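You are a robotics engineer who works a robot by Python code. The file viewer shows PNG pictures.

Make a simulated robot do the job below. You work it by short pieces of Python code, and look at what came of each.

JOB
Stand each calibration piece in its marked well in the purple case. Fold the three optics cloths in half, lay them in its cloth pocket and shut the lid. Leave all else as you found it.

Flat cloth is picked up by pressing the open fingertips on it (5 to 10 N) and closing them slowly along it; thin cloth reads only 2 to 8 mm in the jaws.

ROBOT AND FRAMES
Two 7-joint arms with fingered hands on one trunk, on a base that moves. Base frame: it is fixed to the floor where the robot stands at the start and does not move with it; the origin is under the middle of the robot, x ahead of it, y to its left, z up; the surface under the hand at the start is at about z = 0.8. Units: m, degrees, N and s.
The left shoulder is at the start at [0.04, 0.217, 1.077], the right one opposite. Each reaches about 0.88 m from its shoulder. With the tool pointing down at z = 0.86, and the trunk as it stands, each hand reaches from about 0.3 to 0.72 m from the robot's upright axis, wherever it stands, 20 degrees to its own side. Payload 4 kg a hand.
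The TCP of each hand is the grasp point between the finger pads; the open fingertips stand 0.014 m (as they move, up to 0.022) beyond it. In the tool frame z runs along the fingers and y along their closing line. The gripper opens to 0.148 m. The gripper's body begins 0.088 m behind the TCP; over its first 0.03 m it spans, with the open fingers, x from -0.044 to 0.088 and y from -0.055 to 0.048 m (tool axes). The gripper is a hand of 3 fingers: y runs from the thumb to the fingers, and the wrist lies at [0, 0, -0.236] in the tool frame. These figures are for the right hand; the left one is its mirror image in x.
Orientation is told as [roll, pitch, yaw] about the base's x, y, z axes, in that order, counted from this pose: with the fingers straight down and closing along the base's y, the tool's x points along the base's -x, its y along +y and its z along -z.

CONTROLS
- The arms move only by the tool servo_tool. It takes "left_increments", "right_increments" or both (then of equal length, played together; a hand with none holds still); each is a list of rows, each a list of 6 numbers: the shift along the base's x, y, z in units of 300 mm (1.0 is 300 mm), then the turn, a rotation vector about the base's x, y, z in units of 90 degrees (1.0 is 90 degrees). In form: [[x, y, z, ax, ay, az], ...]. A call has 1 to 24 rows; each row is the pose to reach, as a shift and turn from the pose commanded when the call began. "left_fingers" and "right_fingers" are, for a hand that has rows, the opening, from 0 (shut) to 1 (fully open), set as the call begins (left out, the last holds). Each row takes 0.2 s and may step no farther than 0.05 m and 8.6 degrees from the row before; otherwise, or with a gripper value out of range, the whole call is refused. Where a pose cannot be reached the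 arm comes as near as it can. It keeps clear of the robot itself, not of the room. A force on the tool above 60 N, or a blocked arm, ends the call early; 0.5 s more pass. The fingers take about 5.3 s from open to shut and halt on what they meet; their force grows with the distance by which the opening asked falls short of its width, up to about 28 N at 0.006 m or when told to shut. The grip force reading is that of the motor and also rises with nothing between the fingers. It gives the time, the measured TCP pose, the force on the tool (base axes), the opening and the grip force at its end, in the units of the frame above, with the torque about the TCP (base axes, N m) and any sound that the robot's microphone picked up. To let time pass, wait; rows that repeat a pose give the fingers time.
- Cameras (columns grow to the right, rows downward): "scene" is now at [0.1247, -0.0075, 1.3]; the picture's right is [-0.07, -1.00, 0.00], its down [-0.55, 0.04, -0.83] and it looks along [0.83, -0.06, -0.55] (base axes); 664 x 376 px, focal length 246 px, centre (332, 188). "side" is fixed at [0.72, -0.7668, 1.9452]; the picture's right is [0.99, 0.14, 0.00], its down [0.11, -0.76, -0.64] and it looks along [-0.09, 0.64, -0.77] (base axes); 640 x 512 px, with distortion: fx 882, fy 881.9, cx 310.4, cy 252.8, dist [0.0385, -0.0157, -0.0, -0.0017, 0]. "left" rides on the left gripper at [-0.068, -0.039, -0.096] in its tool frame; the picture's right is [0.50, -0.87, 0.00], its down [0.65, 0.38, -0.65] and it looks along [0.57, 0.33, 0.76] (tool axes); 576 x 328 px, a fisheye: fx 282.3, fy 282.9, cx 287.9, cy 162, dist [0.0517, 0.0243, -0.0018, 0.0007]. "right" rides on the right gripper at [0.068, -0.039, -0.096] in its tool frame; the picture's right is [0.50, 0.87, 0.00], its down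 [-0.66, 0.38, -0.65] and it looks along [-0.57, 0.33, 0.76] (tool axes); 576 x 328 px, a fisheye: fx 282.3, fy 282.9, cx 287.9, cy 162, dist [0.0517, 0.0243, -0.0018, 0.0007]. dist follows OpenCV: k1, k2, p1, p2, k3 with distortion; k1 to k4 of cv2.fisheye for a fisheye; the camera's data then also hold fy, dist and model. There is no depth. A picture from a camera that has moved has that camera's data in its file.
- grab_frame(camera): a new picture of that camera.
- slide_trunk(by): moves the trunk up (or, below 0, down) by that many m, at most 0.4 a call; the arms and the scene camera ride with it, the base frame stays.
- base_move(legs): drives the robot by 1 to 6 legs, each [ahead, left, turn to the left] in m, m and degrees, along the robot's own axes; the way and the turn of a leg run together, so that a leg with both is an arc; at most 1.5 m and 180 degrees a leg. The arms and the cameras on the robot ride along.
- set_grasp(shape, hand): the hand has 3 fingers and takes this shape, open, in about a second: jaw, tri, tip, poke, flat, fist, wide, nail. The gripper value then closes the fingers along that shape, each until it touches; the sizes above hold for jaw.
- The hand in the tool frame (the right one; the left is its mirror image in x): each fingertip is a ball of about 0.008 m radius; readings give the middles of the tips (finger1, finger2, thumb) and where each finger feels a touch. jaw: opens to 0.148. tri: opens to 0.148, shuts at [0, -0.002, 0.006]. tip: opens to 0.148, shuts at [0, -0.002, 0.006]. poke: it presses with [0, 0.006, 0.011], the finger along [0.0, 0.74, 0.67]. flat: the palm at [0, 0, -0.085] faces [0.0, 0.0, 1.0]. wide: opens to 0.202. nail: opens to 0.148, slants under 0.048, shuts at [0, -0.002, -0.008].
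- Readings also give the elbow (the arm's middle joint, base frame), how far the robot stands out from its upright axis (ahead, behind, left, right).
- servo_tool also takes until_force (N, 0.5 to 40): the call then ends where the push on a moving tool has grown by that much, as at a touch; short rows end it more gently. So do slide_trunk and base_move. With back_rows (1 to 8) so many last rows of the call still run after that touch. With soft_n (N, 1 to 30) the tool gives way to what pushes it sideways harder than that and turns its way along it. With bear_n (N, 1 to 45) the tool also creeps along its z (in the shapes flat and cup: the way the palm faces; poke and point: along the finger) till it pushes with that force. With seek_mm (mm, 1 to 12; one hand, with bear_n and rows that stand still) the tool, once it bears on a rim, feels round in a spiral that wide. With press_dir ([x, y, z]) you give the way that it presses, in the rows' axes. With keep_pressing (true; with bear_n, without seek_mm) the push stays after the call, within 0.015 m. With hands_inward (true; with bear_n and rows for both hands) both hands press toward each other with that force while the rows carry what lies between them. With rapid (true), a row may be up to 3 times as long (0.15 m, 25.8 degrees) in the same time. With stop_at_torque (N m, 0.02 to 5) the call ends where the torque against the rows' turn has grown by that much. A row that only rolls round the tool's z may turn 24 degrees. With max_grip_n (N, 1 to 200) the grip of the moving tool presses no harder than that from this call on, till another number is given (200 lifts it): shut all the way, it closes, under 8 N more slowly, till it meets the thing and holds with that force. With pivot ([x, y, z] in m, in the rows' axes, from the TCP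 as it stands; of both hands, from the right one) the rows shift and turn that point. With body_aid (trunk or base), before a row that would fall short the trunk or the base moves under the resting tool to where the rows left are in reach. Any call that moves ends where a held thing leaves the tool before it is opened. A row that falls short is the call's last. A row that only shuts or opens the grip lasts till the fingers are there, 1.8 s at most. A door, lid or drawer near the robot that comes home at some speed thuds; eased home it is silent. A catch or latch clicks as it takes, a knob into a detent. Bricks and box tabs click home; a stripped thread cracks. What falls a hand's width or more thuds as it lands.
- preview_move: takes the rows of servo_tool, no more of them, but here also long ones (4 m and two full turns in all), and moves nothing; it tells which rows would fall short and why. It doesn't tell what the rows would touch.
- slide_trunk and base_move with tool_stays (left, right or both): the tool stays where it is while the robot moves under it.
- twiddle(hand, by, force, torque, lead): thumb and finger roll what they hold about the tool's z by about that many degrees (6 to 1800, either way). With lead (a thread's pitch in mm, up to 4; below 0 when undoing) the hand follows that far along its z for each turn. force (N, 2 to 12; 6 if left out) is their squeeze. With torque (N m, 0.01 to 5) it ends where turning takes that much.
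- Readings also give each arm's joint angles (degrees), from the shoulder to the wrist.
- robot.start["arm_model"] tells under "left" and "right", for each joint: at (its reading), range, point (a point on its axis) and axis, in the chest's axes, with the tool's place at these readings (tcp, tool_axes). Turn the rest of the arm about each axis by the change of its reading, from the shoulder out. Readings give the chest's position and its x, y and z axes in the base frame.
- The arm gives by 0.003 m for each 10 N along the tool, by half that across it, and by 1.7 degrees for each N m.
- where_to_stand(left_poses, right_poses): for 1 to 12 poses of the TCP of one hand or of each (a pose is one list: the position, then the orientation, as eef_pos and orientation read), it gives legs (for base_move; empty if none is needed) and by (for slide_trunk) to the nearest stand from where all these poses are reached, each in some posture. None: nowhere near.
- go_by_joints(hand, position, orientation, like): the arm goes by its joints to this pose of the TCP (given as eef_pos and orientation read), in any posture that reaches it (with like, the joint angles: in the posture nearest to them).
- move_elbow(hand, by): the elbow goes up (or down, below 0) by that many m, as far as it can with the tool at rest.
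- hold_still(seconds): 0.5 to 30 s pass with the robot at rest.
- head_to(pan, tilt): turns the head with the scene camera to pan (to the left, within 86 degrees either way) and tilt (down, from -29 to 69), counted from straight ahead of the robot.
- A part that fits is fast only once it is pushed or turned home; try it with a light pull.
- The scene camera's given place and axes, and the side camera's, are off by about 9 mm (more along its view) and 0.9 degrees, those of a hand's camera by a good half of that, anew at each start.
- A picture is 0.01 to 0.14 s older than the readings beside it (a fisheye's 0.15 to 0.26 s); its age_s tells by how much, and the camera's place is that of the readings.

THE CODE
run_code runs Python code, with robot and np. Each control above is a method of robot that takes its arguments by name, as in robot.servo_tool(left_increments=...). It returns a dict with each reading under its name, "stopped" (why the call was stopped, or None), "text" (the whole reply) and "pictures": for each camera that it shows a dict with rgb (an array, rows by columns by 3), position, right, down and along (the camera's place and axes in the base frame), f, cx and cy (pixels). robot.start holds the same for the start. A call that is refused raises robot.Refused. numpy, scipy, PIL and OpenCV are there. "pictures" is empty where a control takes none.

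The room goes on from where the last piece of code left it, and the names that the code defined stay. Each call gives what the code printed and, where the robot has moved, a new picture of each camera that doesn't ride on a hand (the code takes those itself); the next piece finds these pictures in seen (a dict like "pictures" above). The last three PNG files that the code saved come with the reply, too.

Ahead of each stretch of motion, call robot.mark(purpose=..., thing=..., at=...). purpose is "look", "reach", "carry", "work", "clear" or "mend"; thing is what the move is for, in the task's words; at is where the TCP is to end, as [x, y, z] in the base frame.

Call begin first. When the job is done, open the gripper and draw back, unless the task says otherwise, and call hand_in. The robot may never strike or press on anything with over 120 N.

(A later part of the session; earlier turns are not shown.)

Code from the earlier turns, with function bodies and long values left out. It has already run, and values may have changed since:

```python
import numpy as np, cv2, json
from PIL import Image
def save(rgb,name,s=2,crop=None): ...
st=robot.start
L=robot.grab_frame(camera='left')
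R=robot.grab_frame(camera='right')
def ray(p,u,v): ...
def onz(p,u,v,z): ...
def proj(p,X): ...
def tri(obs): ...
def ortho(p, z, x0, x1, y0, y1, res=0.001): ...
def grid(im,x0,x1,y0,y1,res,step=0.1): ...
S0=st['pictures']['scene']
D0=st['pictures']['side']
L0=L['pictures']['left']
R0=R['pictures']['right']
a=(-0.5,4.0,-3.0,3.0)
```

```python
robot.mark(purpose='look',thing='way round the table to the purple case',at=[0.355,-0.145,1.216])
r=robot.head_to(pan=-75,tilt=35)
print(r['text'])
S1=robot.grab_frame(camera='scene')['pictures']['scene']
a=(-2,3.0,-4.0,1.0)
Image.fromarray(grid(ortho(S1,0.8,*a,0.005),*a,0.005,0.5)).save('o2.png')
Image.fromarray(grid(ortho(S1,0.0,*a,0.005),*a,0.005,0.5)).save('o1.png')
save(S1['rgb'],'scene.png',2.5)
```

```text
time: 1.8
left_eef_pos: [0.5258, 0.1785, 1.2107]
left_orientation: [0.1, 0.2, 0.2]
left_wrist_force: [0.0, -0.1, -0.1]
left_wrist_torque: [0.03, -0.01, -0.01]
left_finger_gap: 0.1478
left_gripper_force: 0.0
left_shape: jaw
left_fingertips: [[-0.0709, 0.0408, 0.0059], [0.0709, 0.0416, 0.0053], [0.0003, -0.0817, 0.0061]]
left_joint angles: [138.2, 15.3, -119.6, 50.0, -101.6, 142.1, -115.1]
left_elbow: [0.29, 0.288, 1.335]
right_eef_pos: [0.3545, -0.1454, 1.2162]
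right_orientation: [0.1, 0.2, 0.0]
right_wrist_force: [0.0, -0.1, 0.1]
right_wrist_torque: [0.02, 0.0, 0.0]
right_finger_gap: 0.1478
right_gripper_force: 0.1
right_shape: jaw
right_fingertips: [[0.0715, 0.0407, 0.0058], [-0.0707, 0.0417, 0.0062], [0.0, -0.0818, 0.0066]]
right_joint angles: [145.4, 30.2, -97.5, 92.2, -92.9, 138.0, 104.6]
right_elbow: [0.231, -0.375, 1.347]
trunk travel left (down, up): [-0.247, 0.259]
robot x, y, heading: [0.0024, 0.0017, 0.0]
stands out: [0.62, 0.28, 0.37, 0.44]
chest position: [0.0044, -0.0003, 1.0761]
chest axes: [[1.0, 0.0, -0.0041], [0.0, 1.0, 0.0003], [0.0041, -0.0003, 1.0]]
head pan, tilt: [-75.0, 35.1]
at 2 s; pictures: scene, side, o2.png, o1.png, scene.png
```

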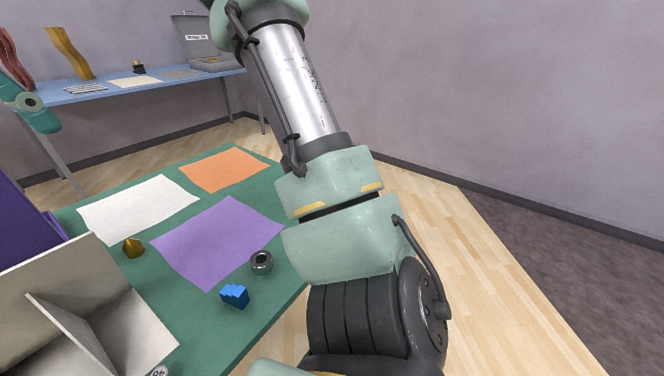

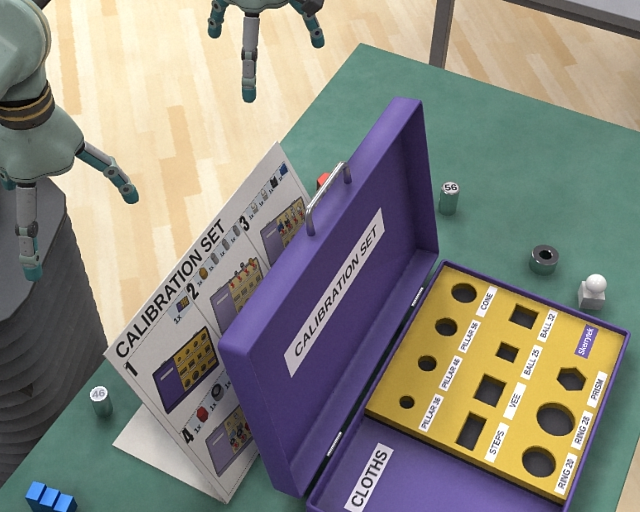

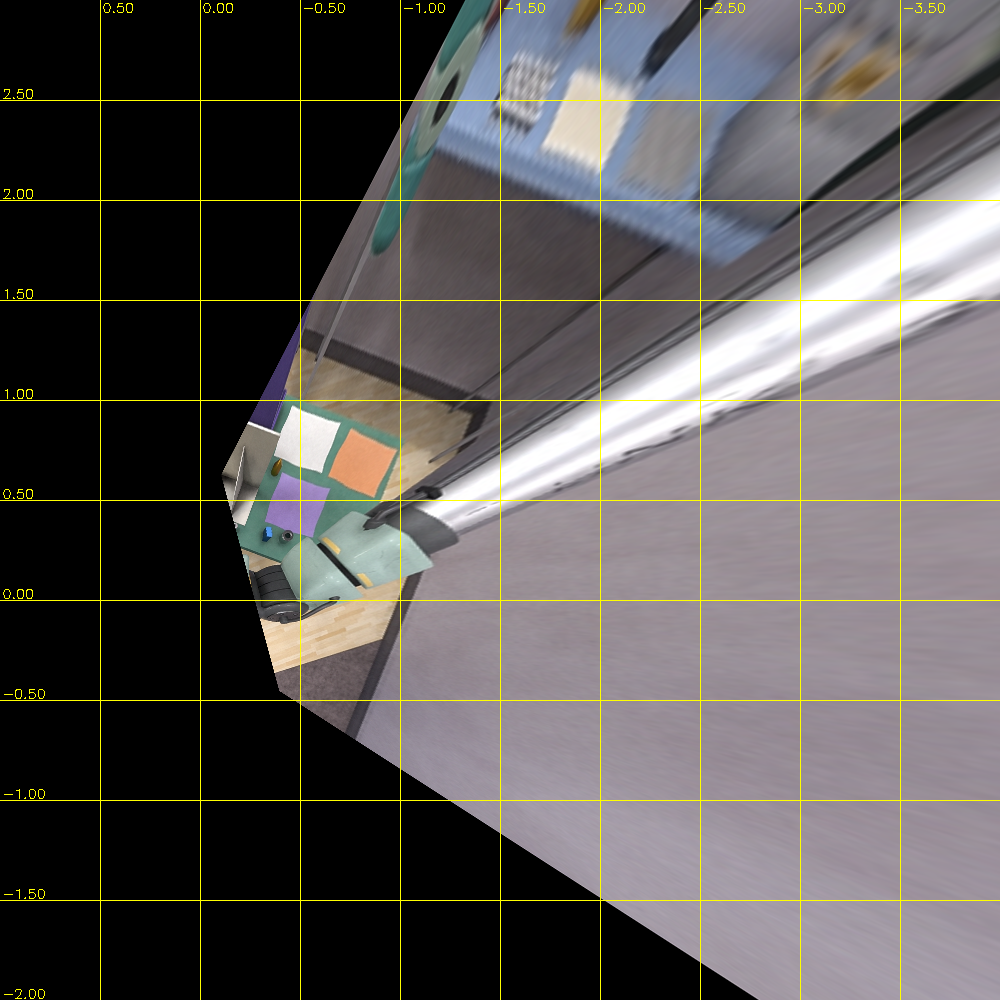

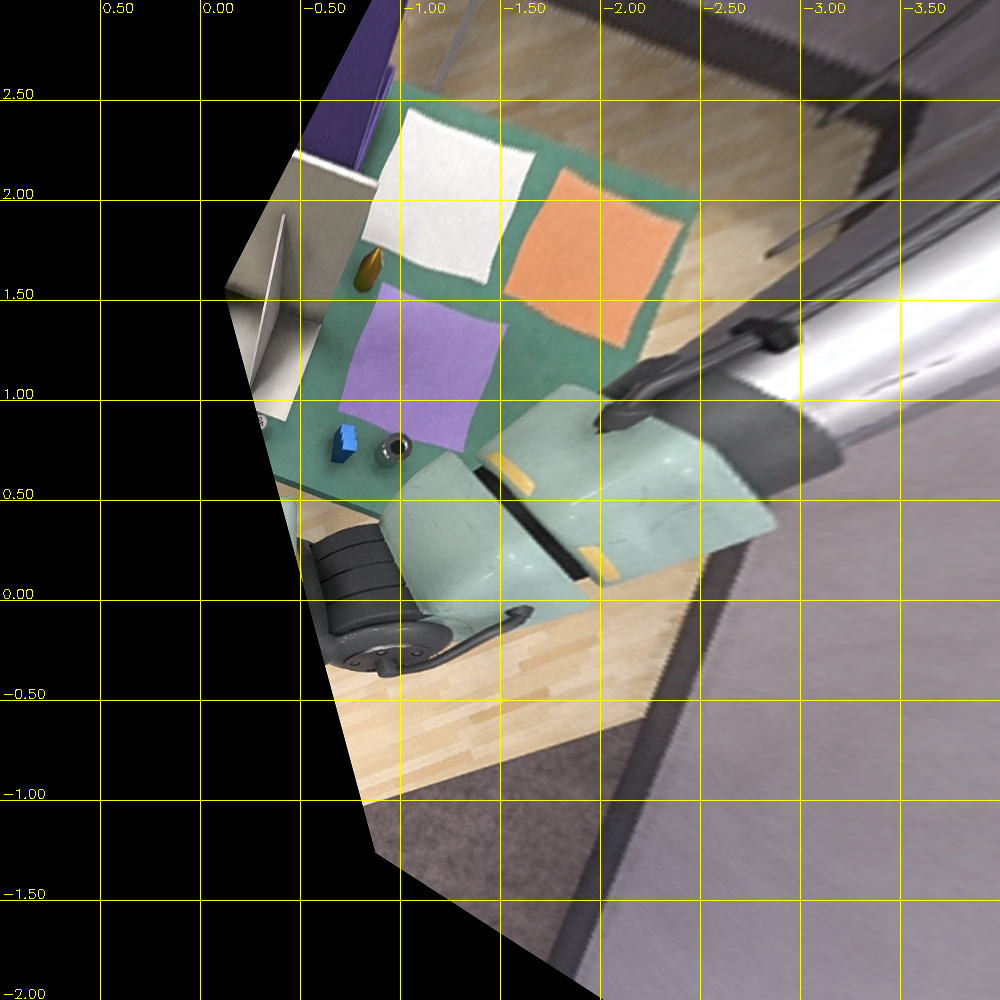

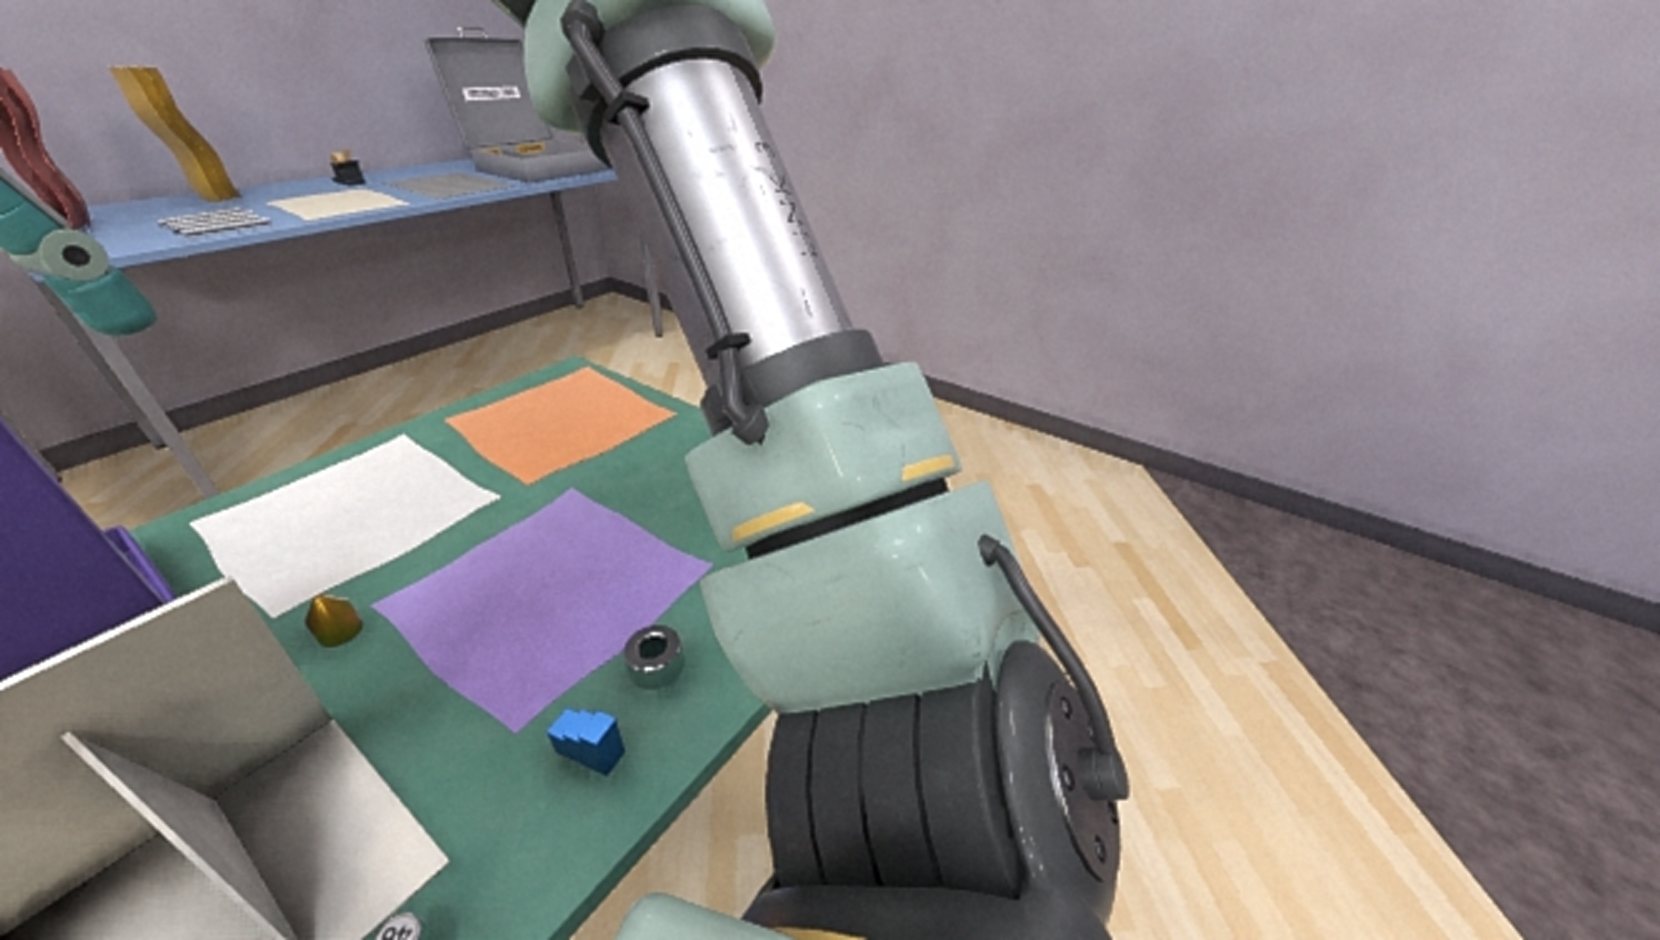

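```python
from scipy.spatial.transform import Rotation as Rot
R_DOWN=np.diag([-1.,1,-1])
def ori2R(o): return Rot.from_euler('xyz',o,degrees=True).as_matrix()@R_DOWN
def R2ori(R): return Rot.from_matrix(R@R_DOWN.T).as_euler('xyz',degrees=True)
def tipsW(r,h): return np.array(r[h+'_eef_pos'])+np.array(r[h+'_fingertips'])@ori2R(r[h+'_orientation']).T
def view(p,name,crop=None,s=4,pts=None,step=20,circ=None,gam=None):
    im=p['rgb'] if isinstance(p,dict) else p
    H,W=im.shape[:2]
    x0,y0,x1,y1=crop if crop is not None else (0,0,W,H)
    x0=int(max(0,x0));y0=int(max(0,y0));x1=int(min(W,x1));y1=int(min(H,y1))
    o=cv2.resize(np.ascontiguousarray(im[y0:y1,x0:x1]),None,fx=s,fy=s,interpolation=cv2.INTER_CUBIC)
    if gam: o=(255*(o/255.)**gam).astype(np.uint8)
    T=lambda u,v:(int(round((u-x0+0.5)*s-0.5)),int(round((v-y0+0.5)*s-0.5)))
    if step:
      for u in range(-(-x0//step)*step,x1,step):
        c=T(u,0)[0]; cv2.line(o,(c,0),(c,8),(255,255,0),1); cv2.putText(o,str(u),(c-12,20),0,0.4,(255,255,0),1)
      for v in range(-(-y0//step)*step,y1,step):
        c=T(0,v)[1]; cv2.line(o,(0,c),(8,c),(255,255,0),1); cv2.putText(o,str(v),(10,c+4),0,0.4,(255,255,0),1)
      for u in range(-(-x0//step)*step,x1,step):
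        for v in range(-(-y0//step)*step,y1,step): cv2.circle(o,T(u,v),1,(255,255,0),-1)
    if pts is not None:
        for u,v in pts:
            if abs(u)<3000 and abs(v)<3000: cv2.circle(o,T(u,v),1,(255,0,0),-1)
    if name: Image.fromarray(o).save(name)
    return o
def sph(p,C,rad,n=24):
    d=C-np.array(p['position']); d/=np.linalg.norm(d); e1=np.cross(d,[0.3,0.5,0.8]); e1/=np.linalg.norm(e1); e2=np.cross(d,e1)
    t=np.linspace(0,2*np.pi,n,endpoint=False)
    return proj(p,np.vstack([C,C+rad*(np.outer(np.cos(t),e1)+np.outer(np.sin(t),e2))]))
TP=np.vstack([tipsW(st,'left'),tipsW(st,'right')]); print(TP)
view(S0,'a.png',(110,60,570,190),3.5,np.vstack([sph(S0,c,0.008) for c in TP]))
view(D0,'b.png',(0,0,340,290),4,np.vstack([sph(D0,c,0.008) for c in TP]))
o1=view(R0,None,None,2.5,np.vstack([sph(R0,c,0.008) for c in TP]));o2=view(L0,None,None,2.5,np.vstack([sph(L0,c,0.008) for c in TP]))
Image.fromarray(np.vstack([o1,o2])).save('c.png')
```

```text
[[ 0.5967  0.2197  1.2046]
 [ 0.4549  0.2201  1.2054]
 [ 0.526   0.097   1.2045]
 [ 0.2831 -0.1045  1.2107]
 [ 0.4253 -0.1035  1.21  ]
 [ 0.3546 -0.227   1.2096]]
at 2 s; pictures: a.png, b.png, c.png
```

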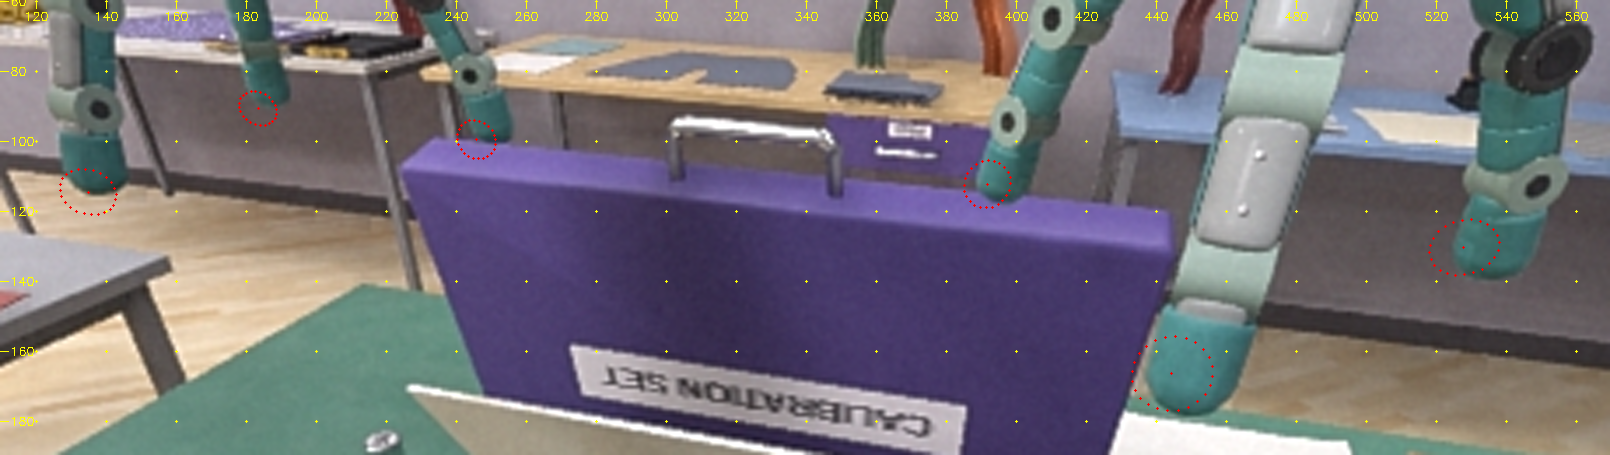

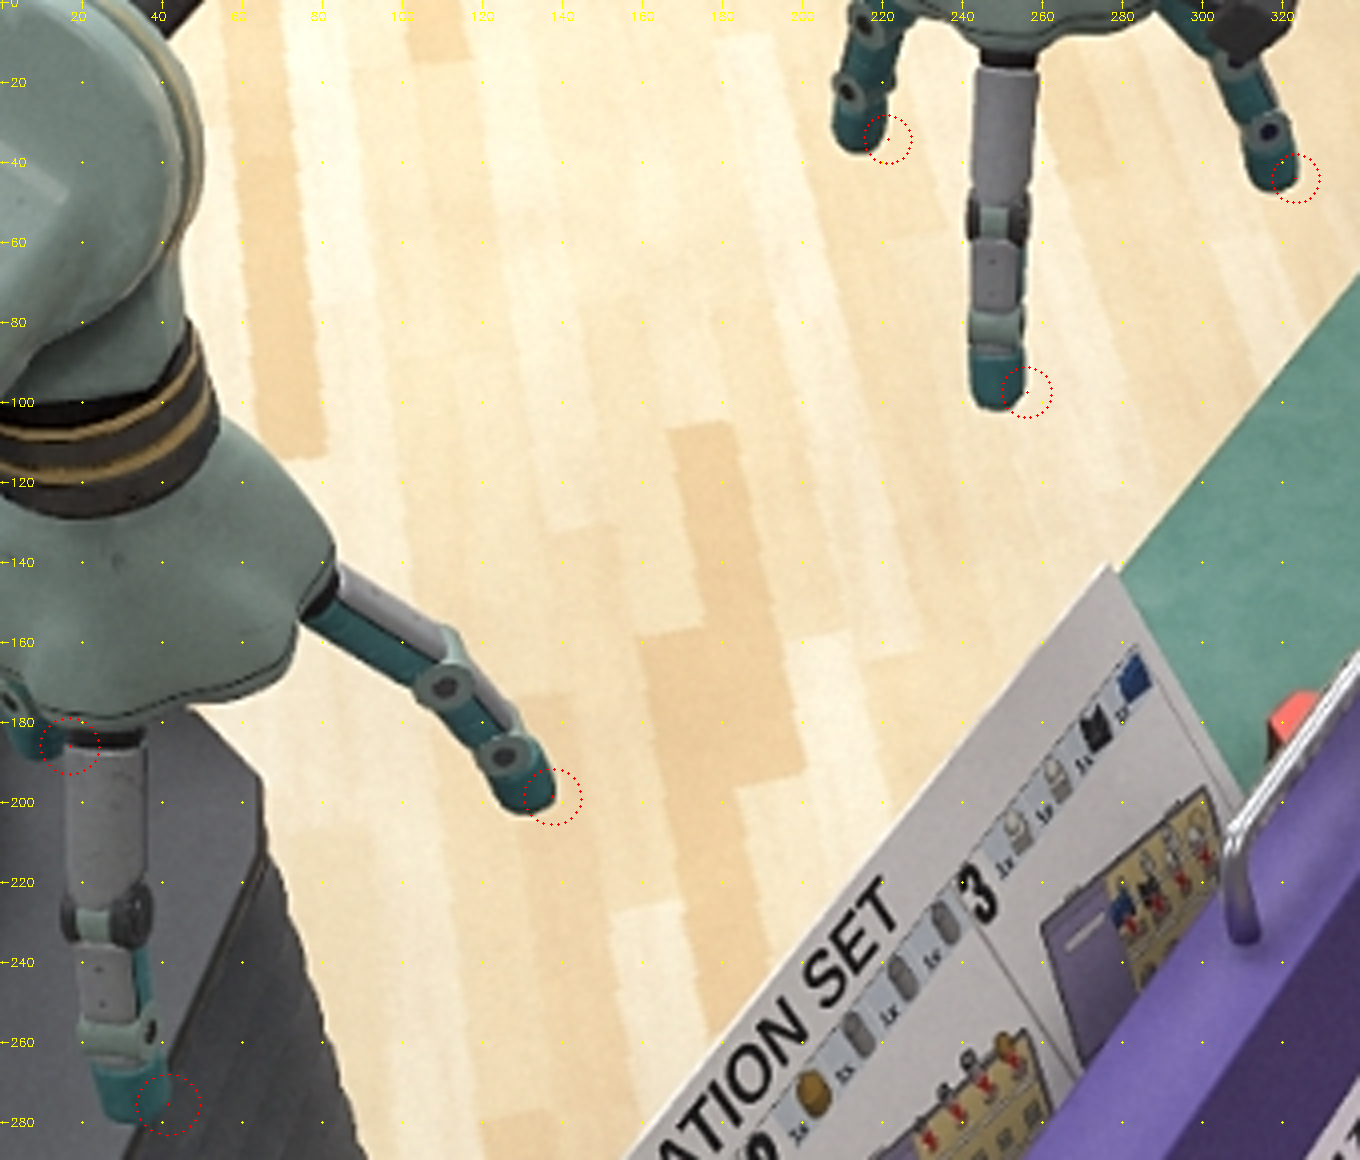

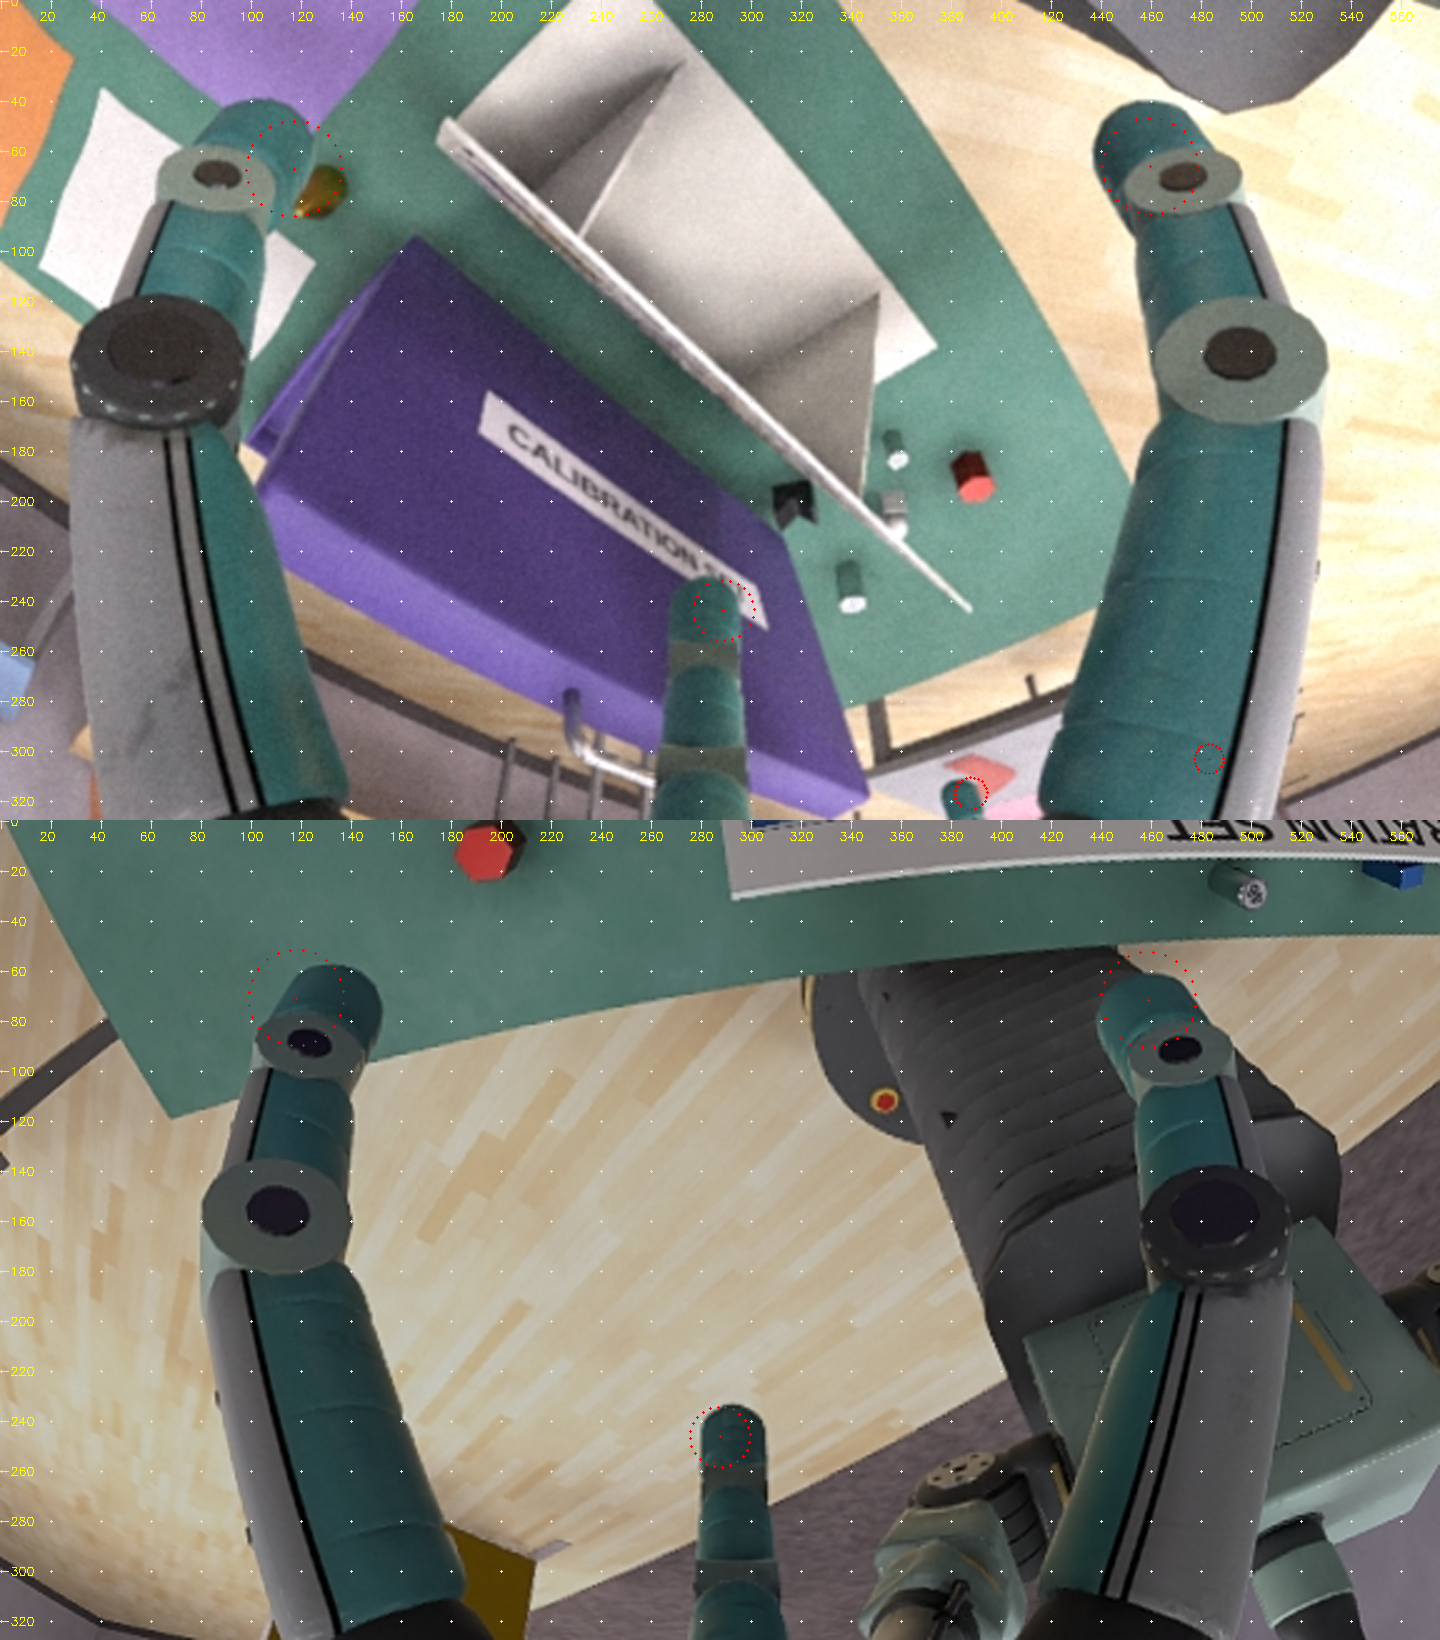

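```python
view(S0,'a.png',(10,90,330,300),5,step=10)
view(S0,'b.png',(340,90,664,376),5,step=10)
view(S1,'c.png',(0,120,310,376),5,step=10)
```

```text
at 2 s; pictures: a.png, b.png, c.png
```

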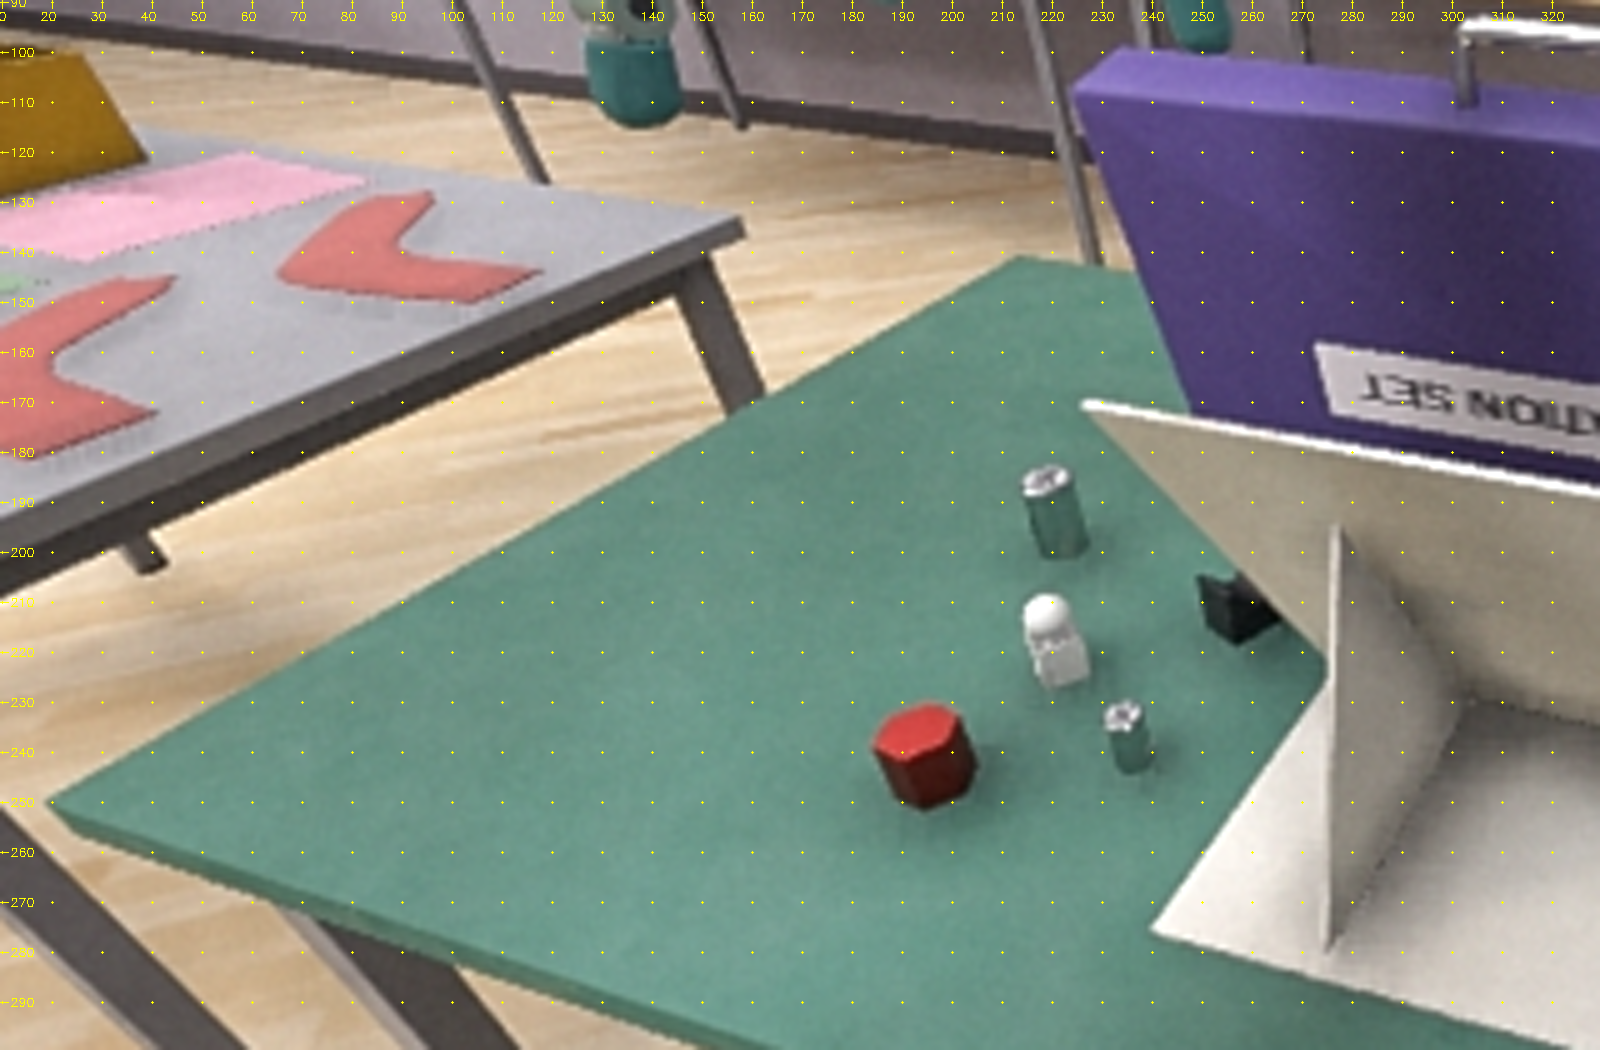

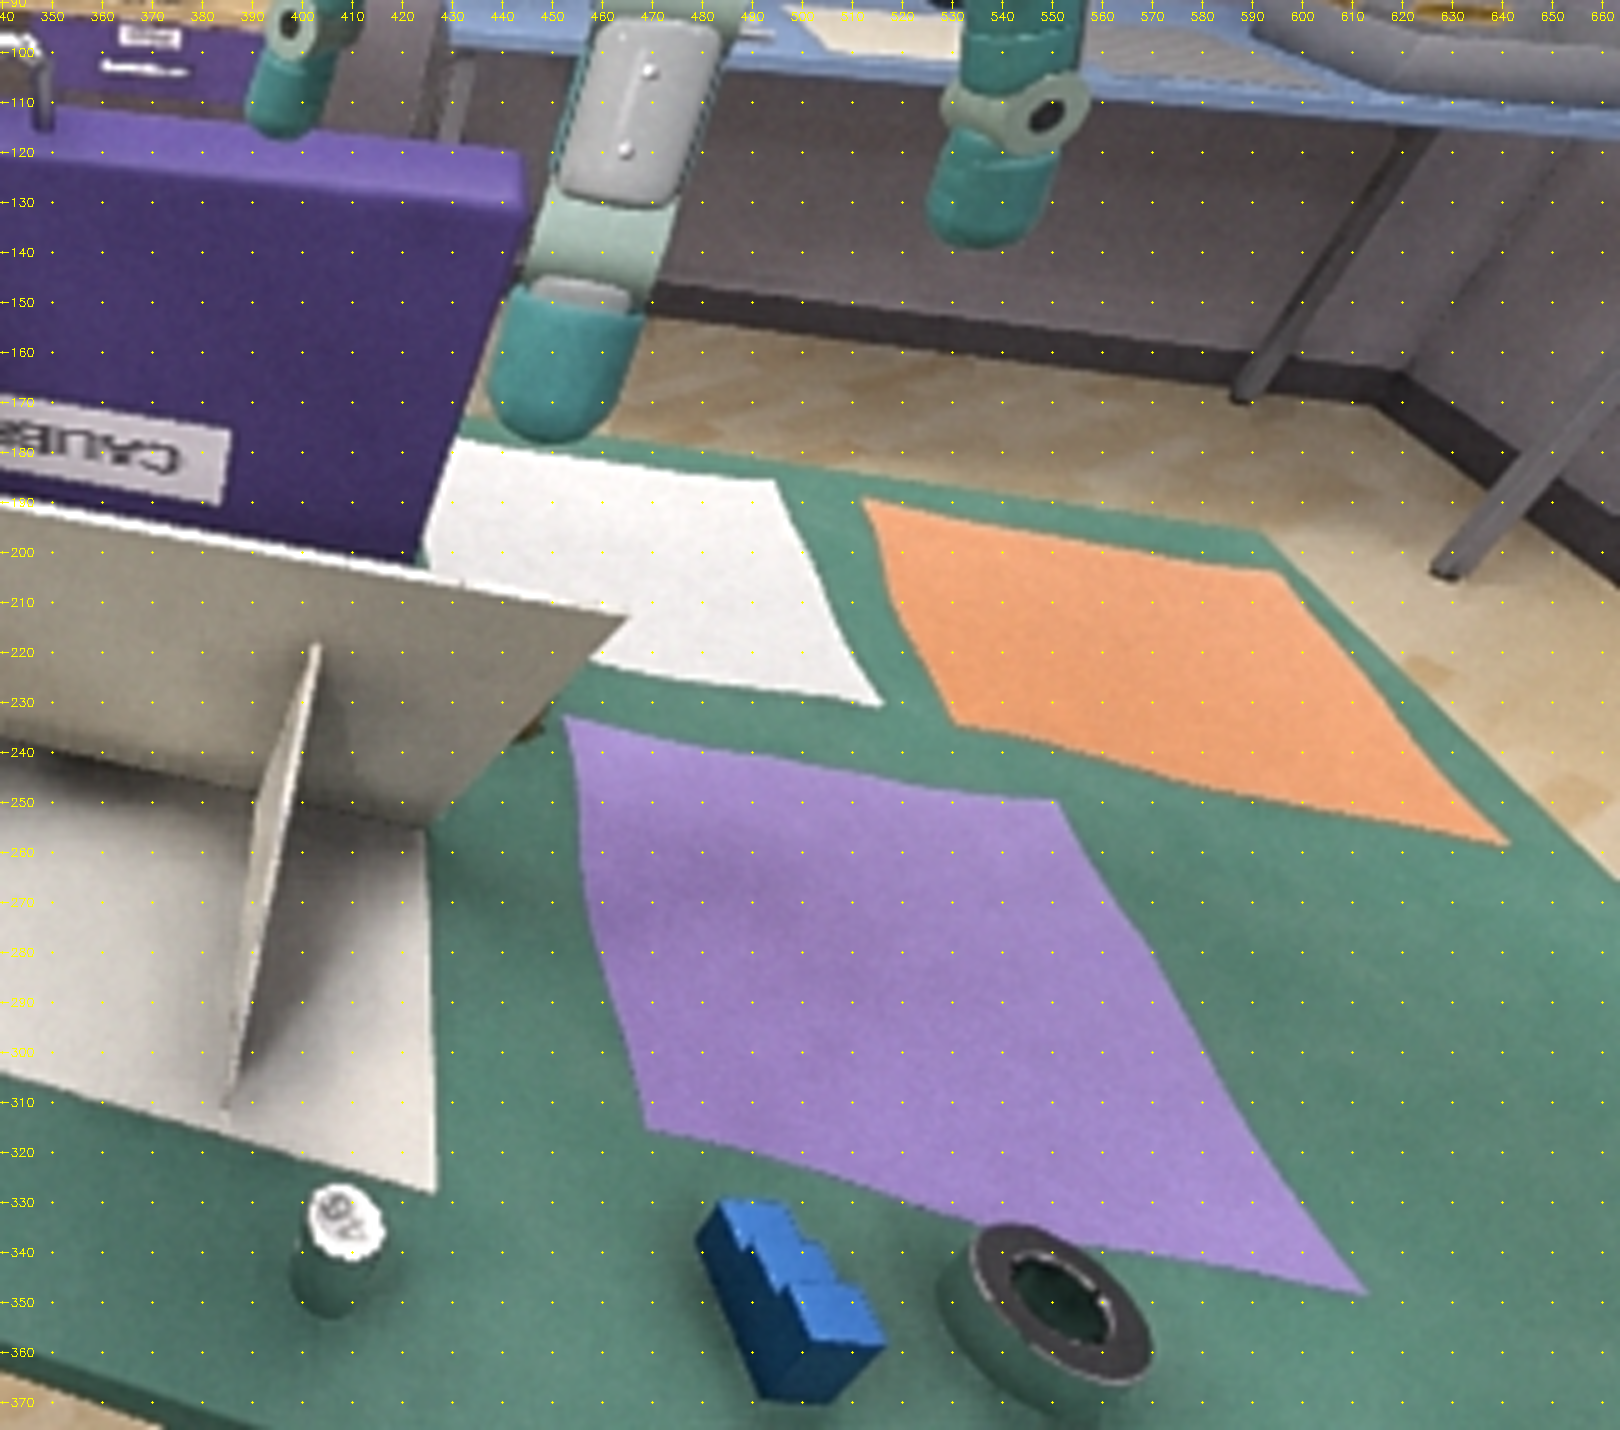

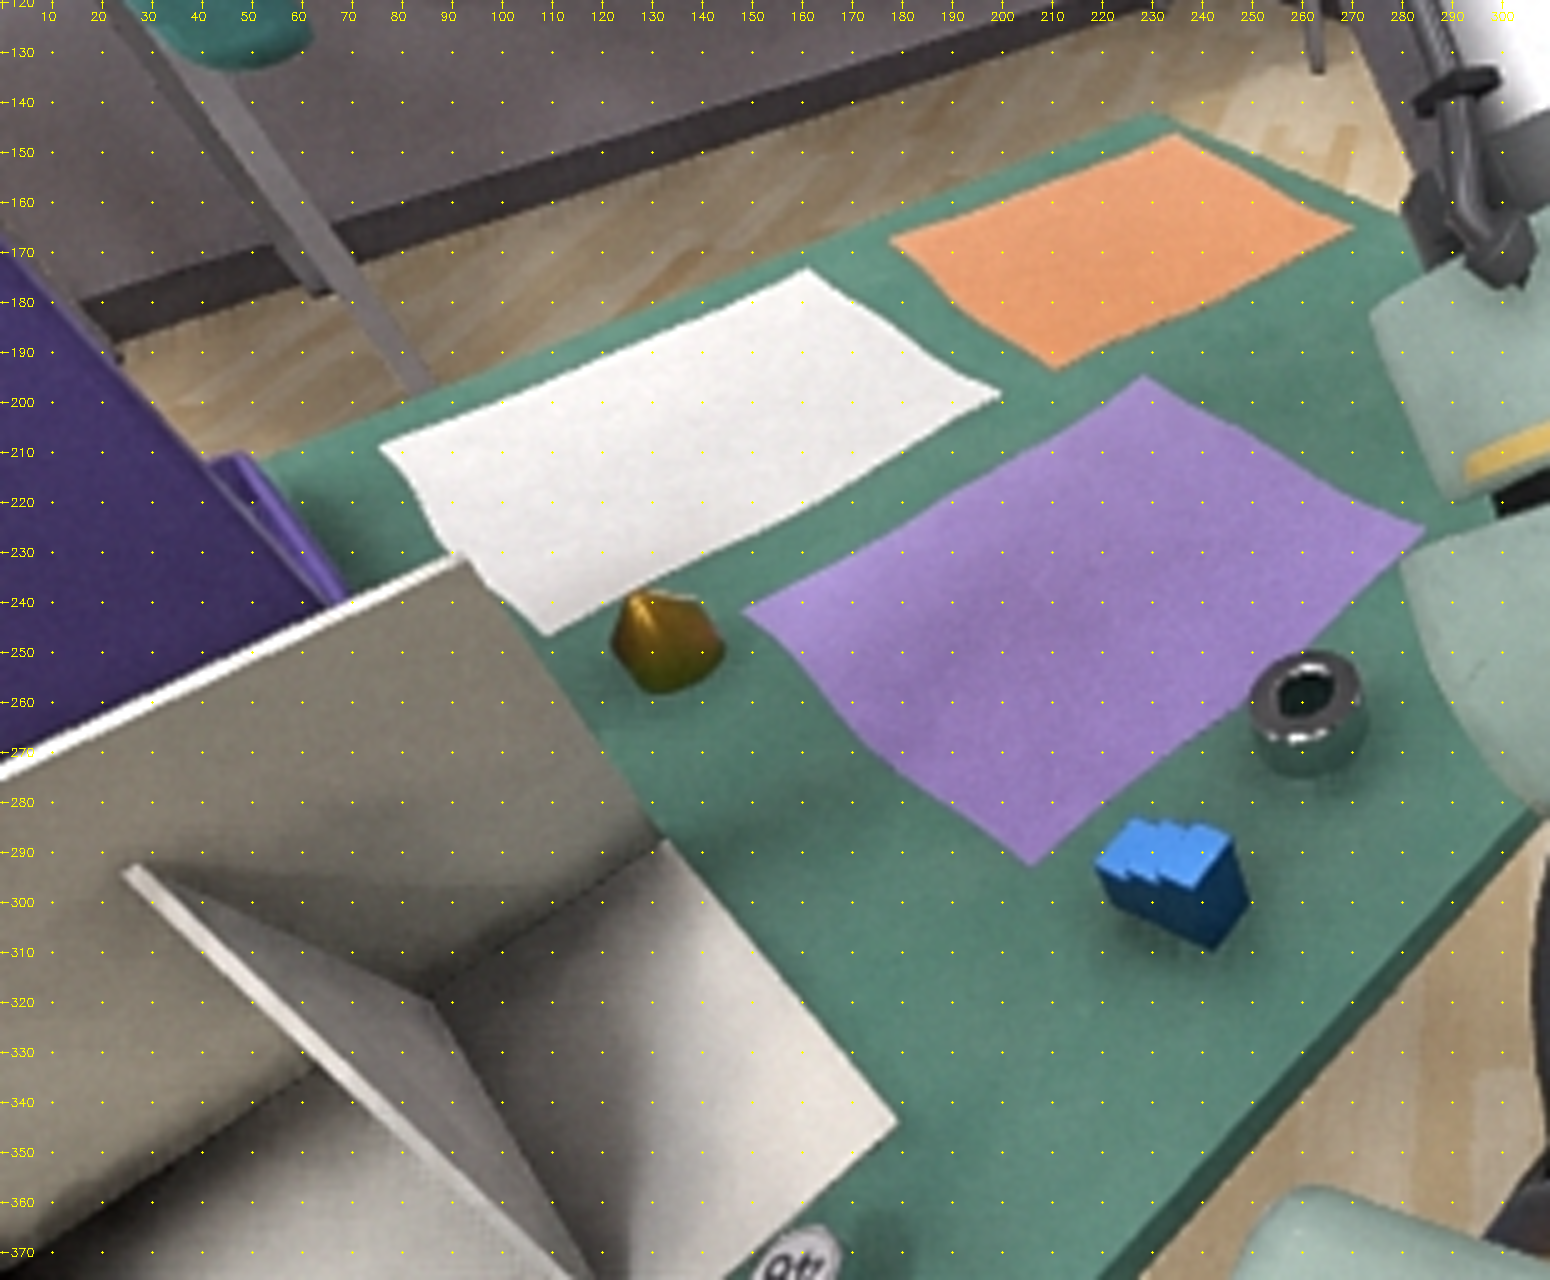

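```python
view(D0,'a.png',(0,290,380,512),4,step=10)
view(D0,'b.png',(260,30,640,350),4,step=10)
view(R0,'c.png',(0,0,420,328),4,step=10)
```

```text
at 2 s; pictures: a.png, b.png, c.png
```

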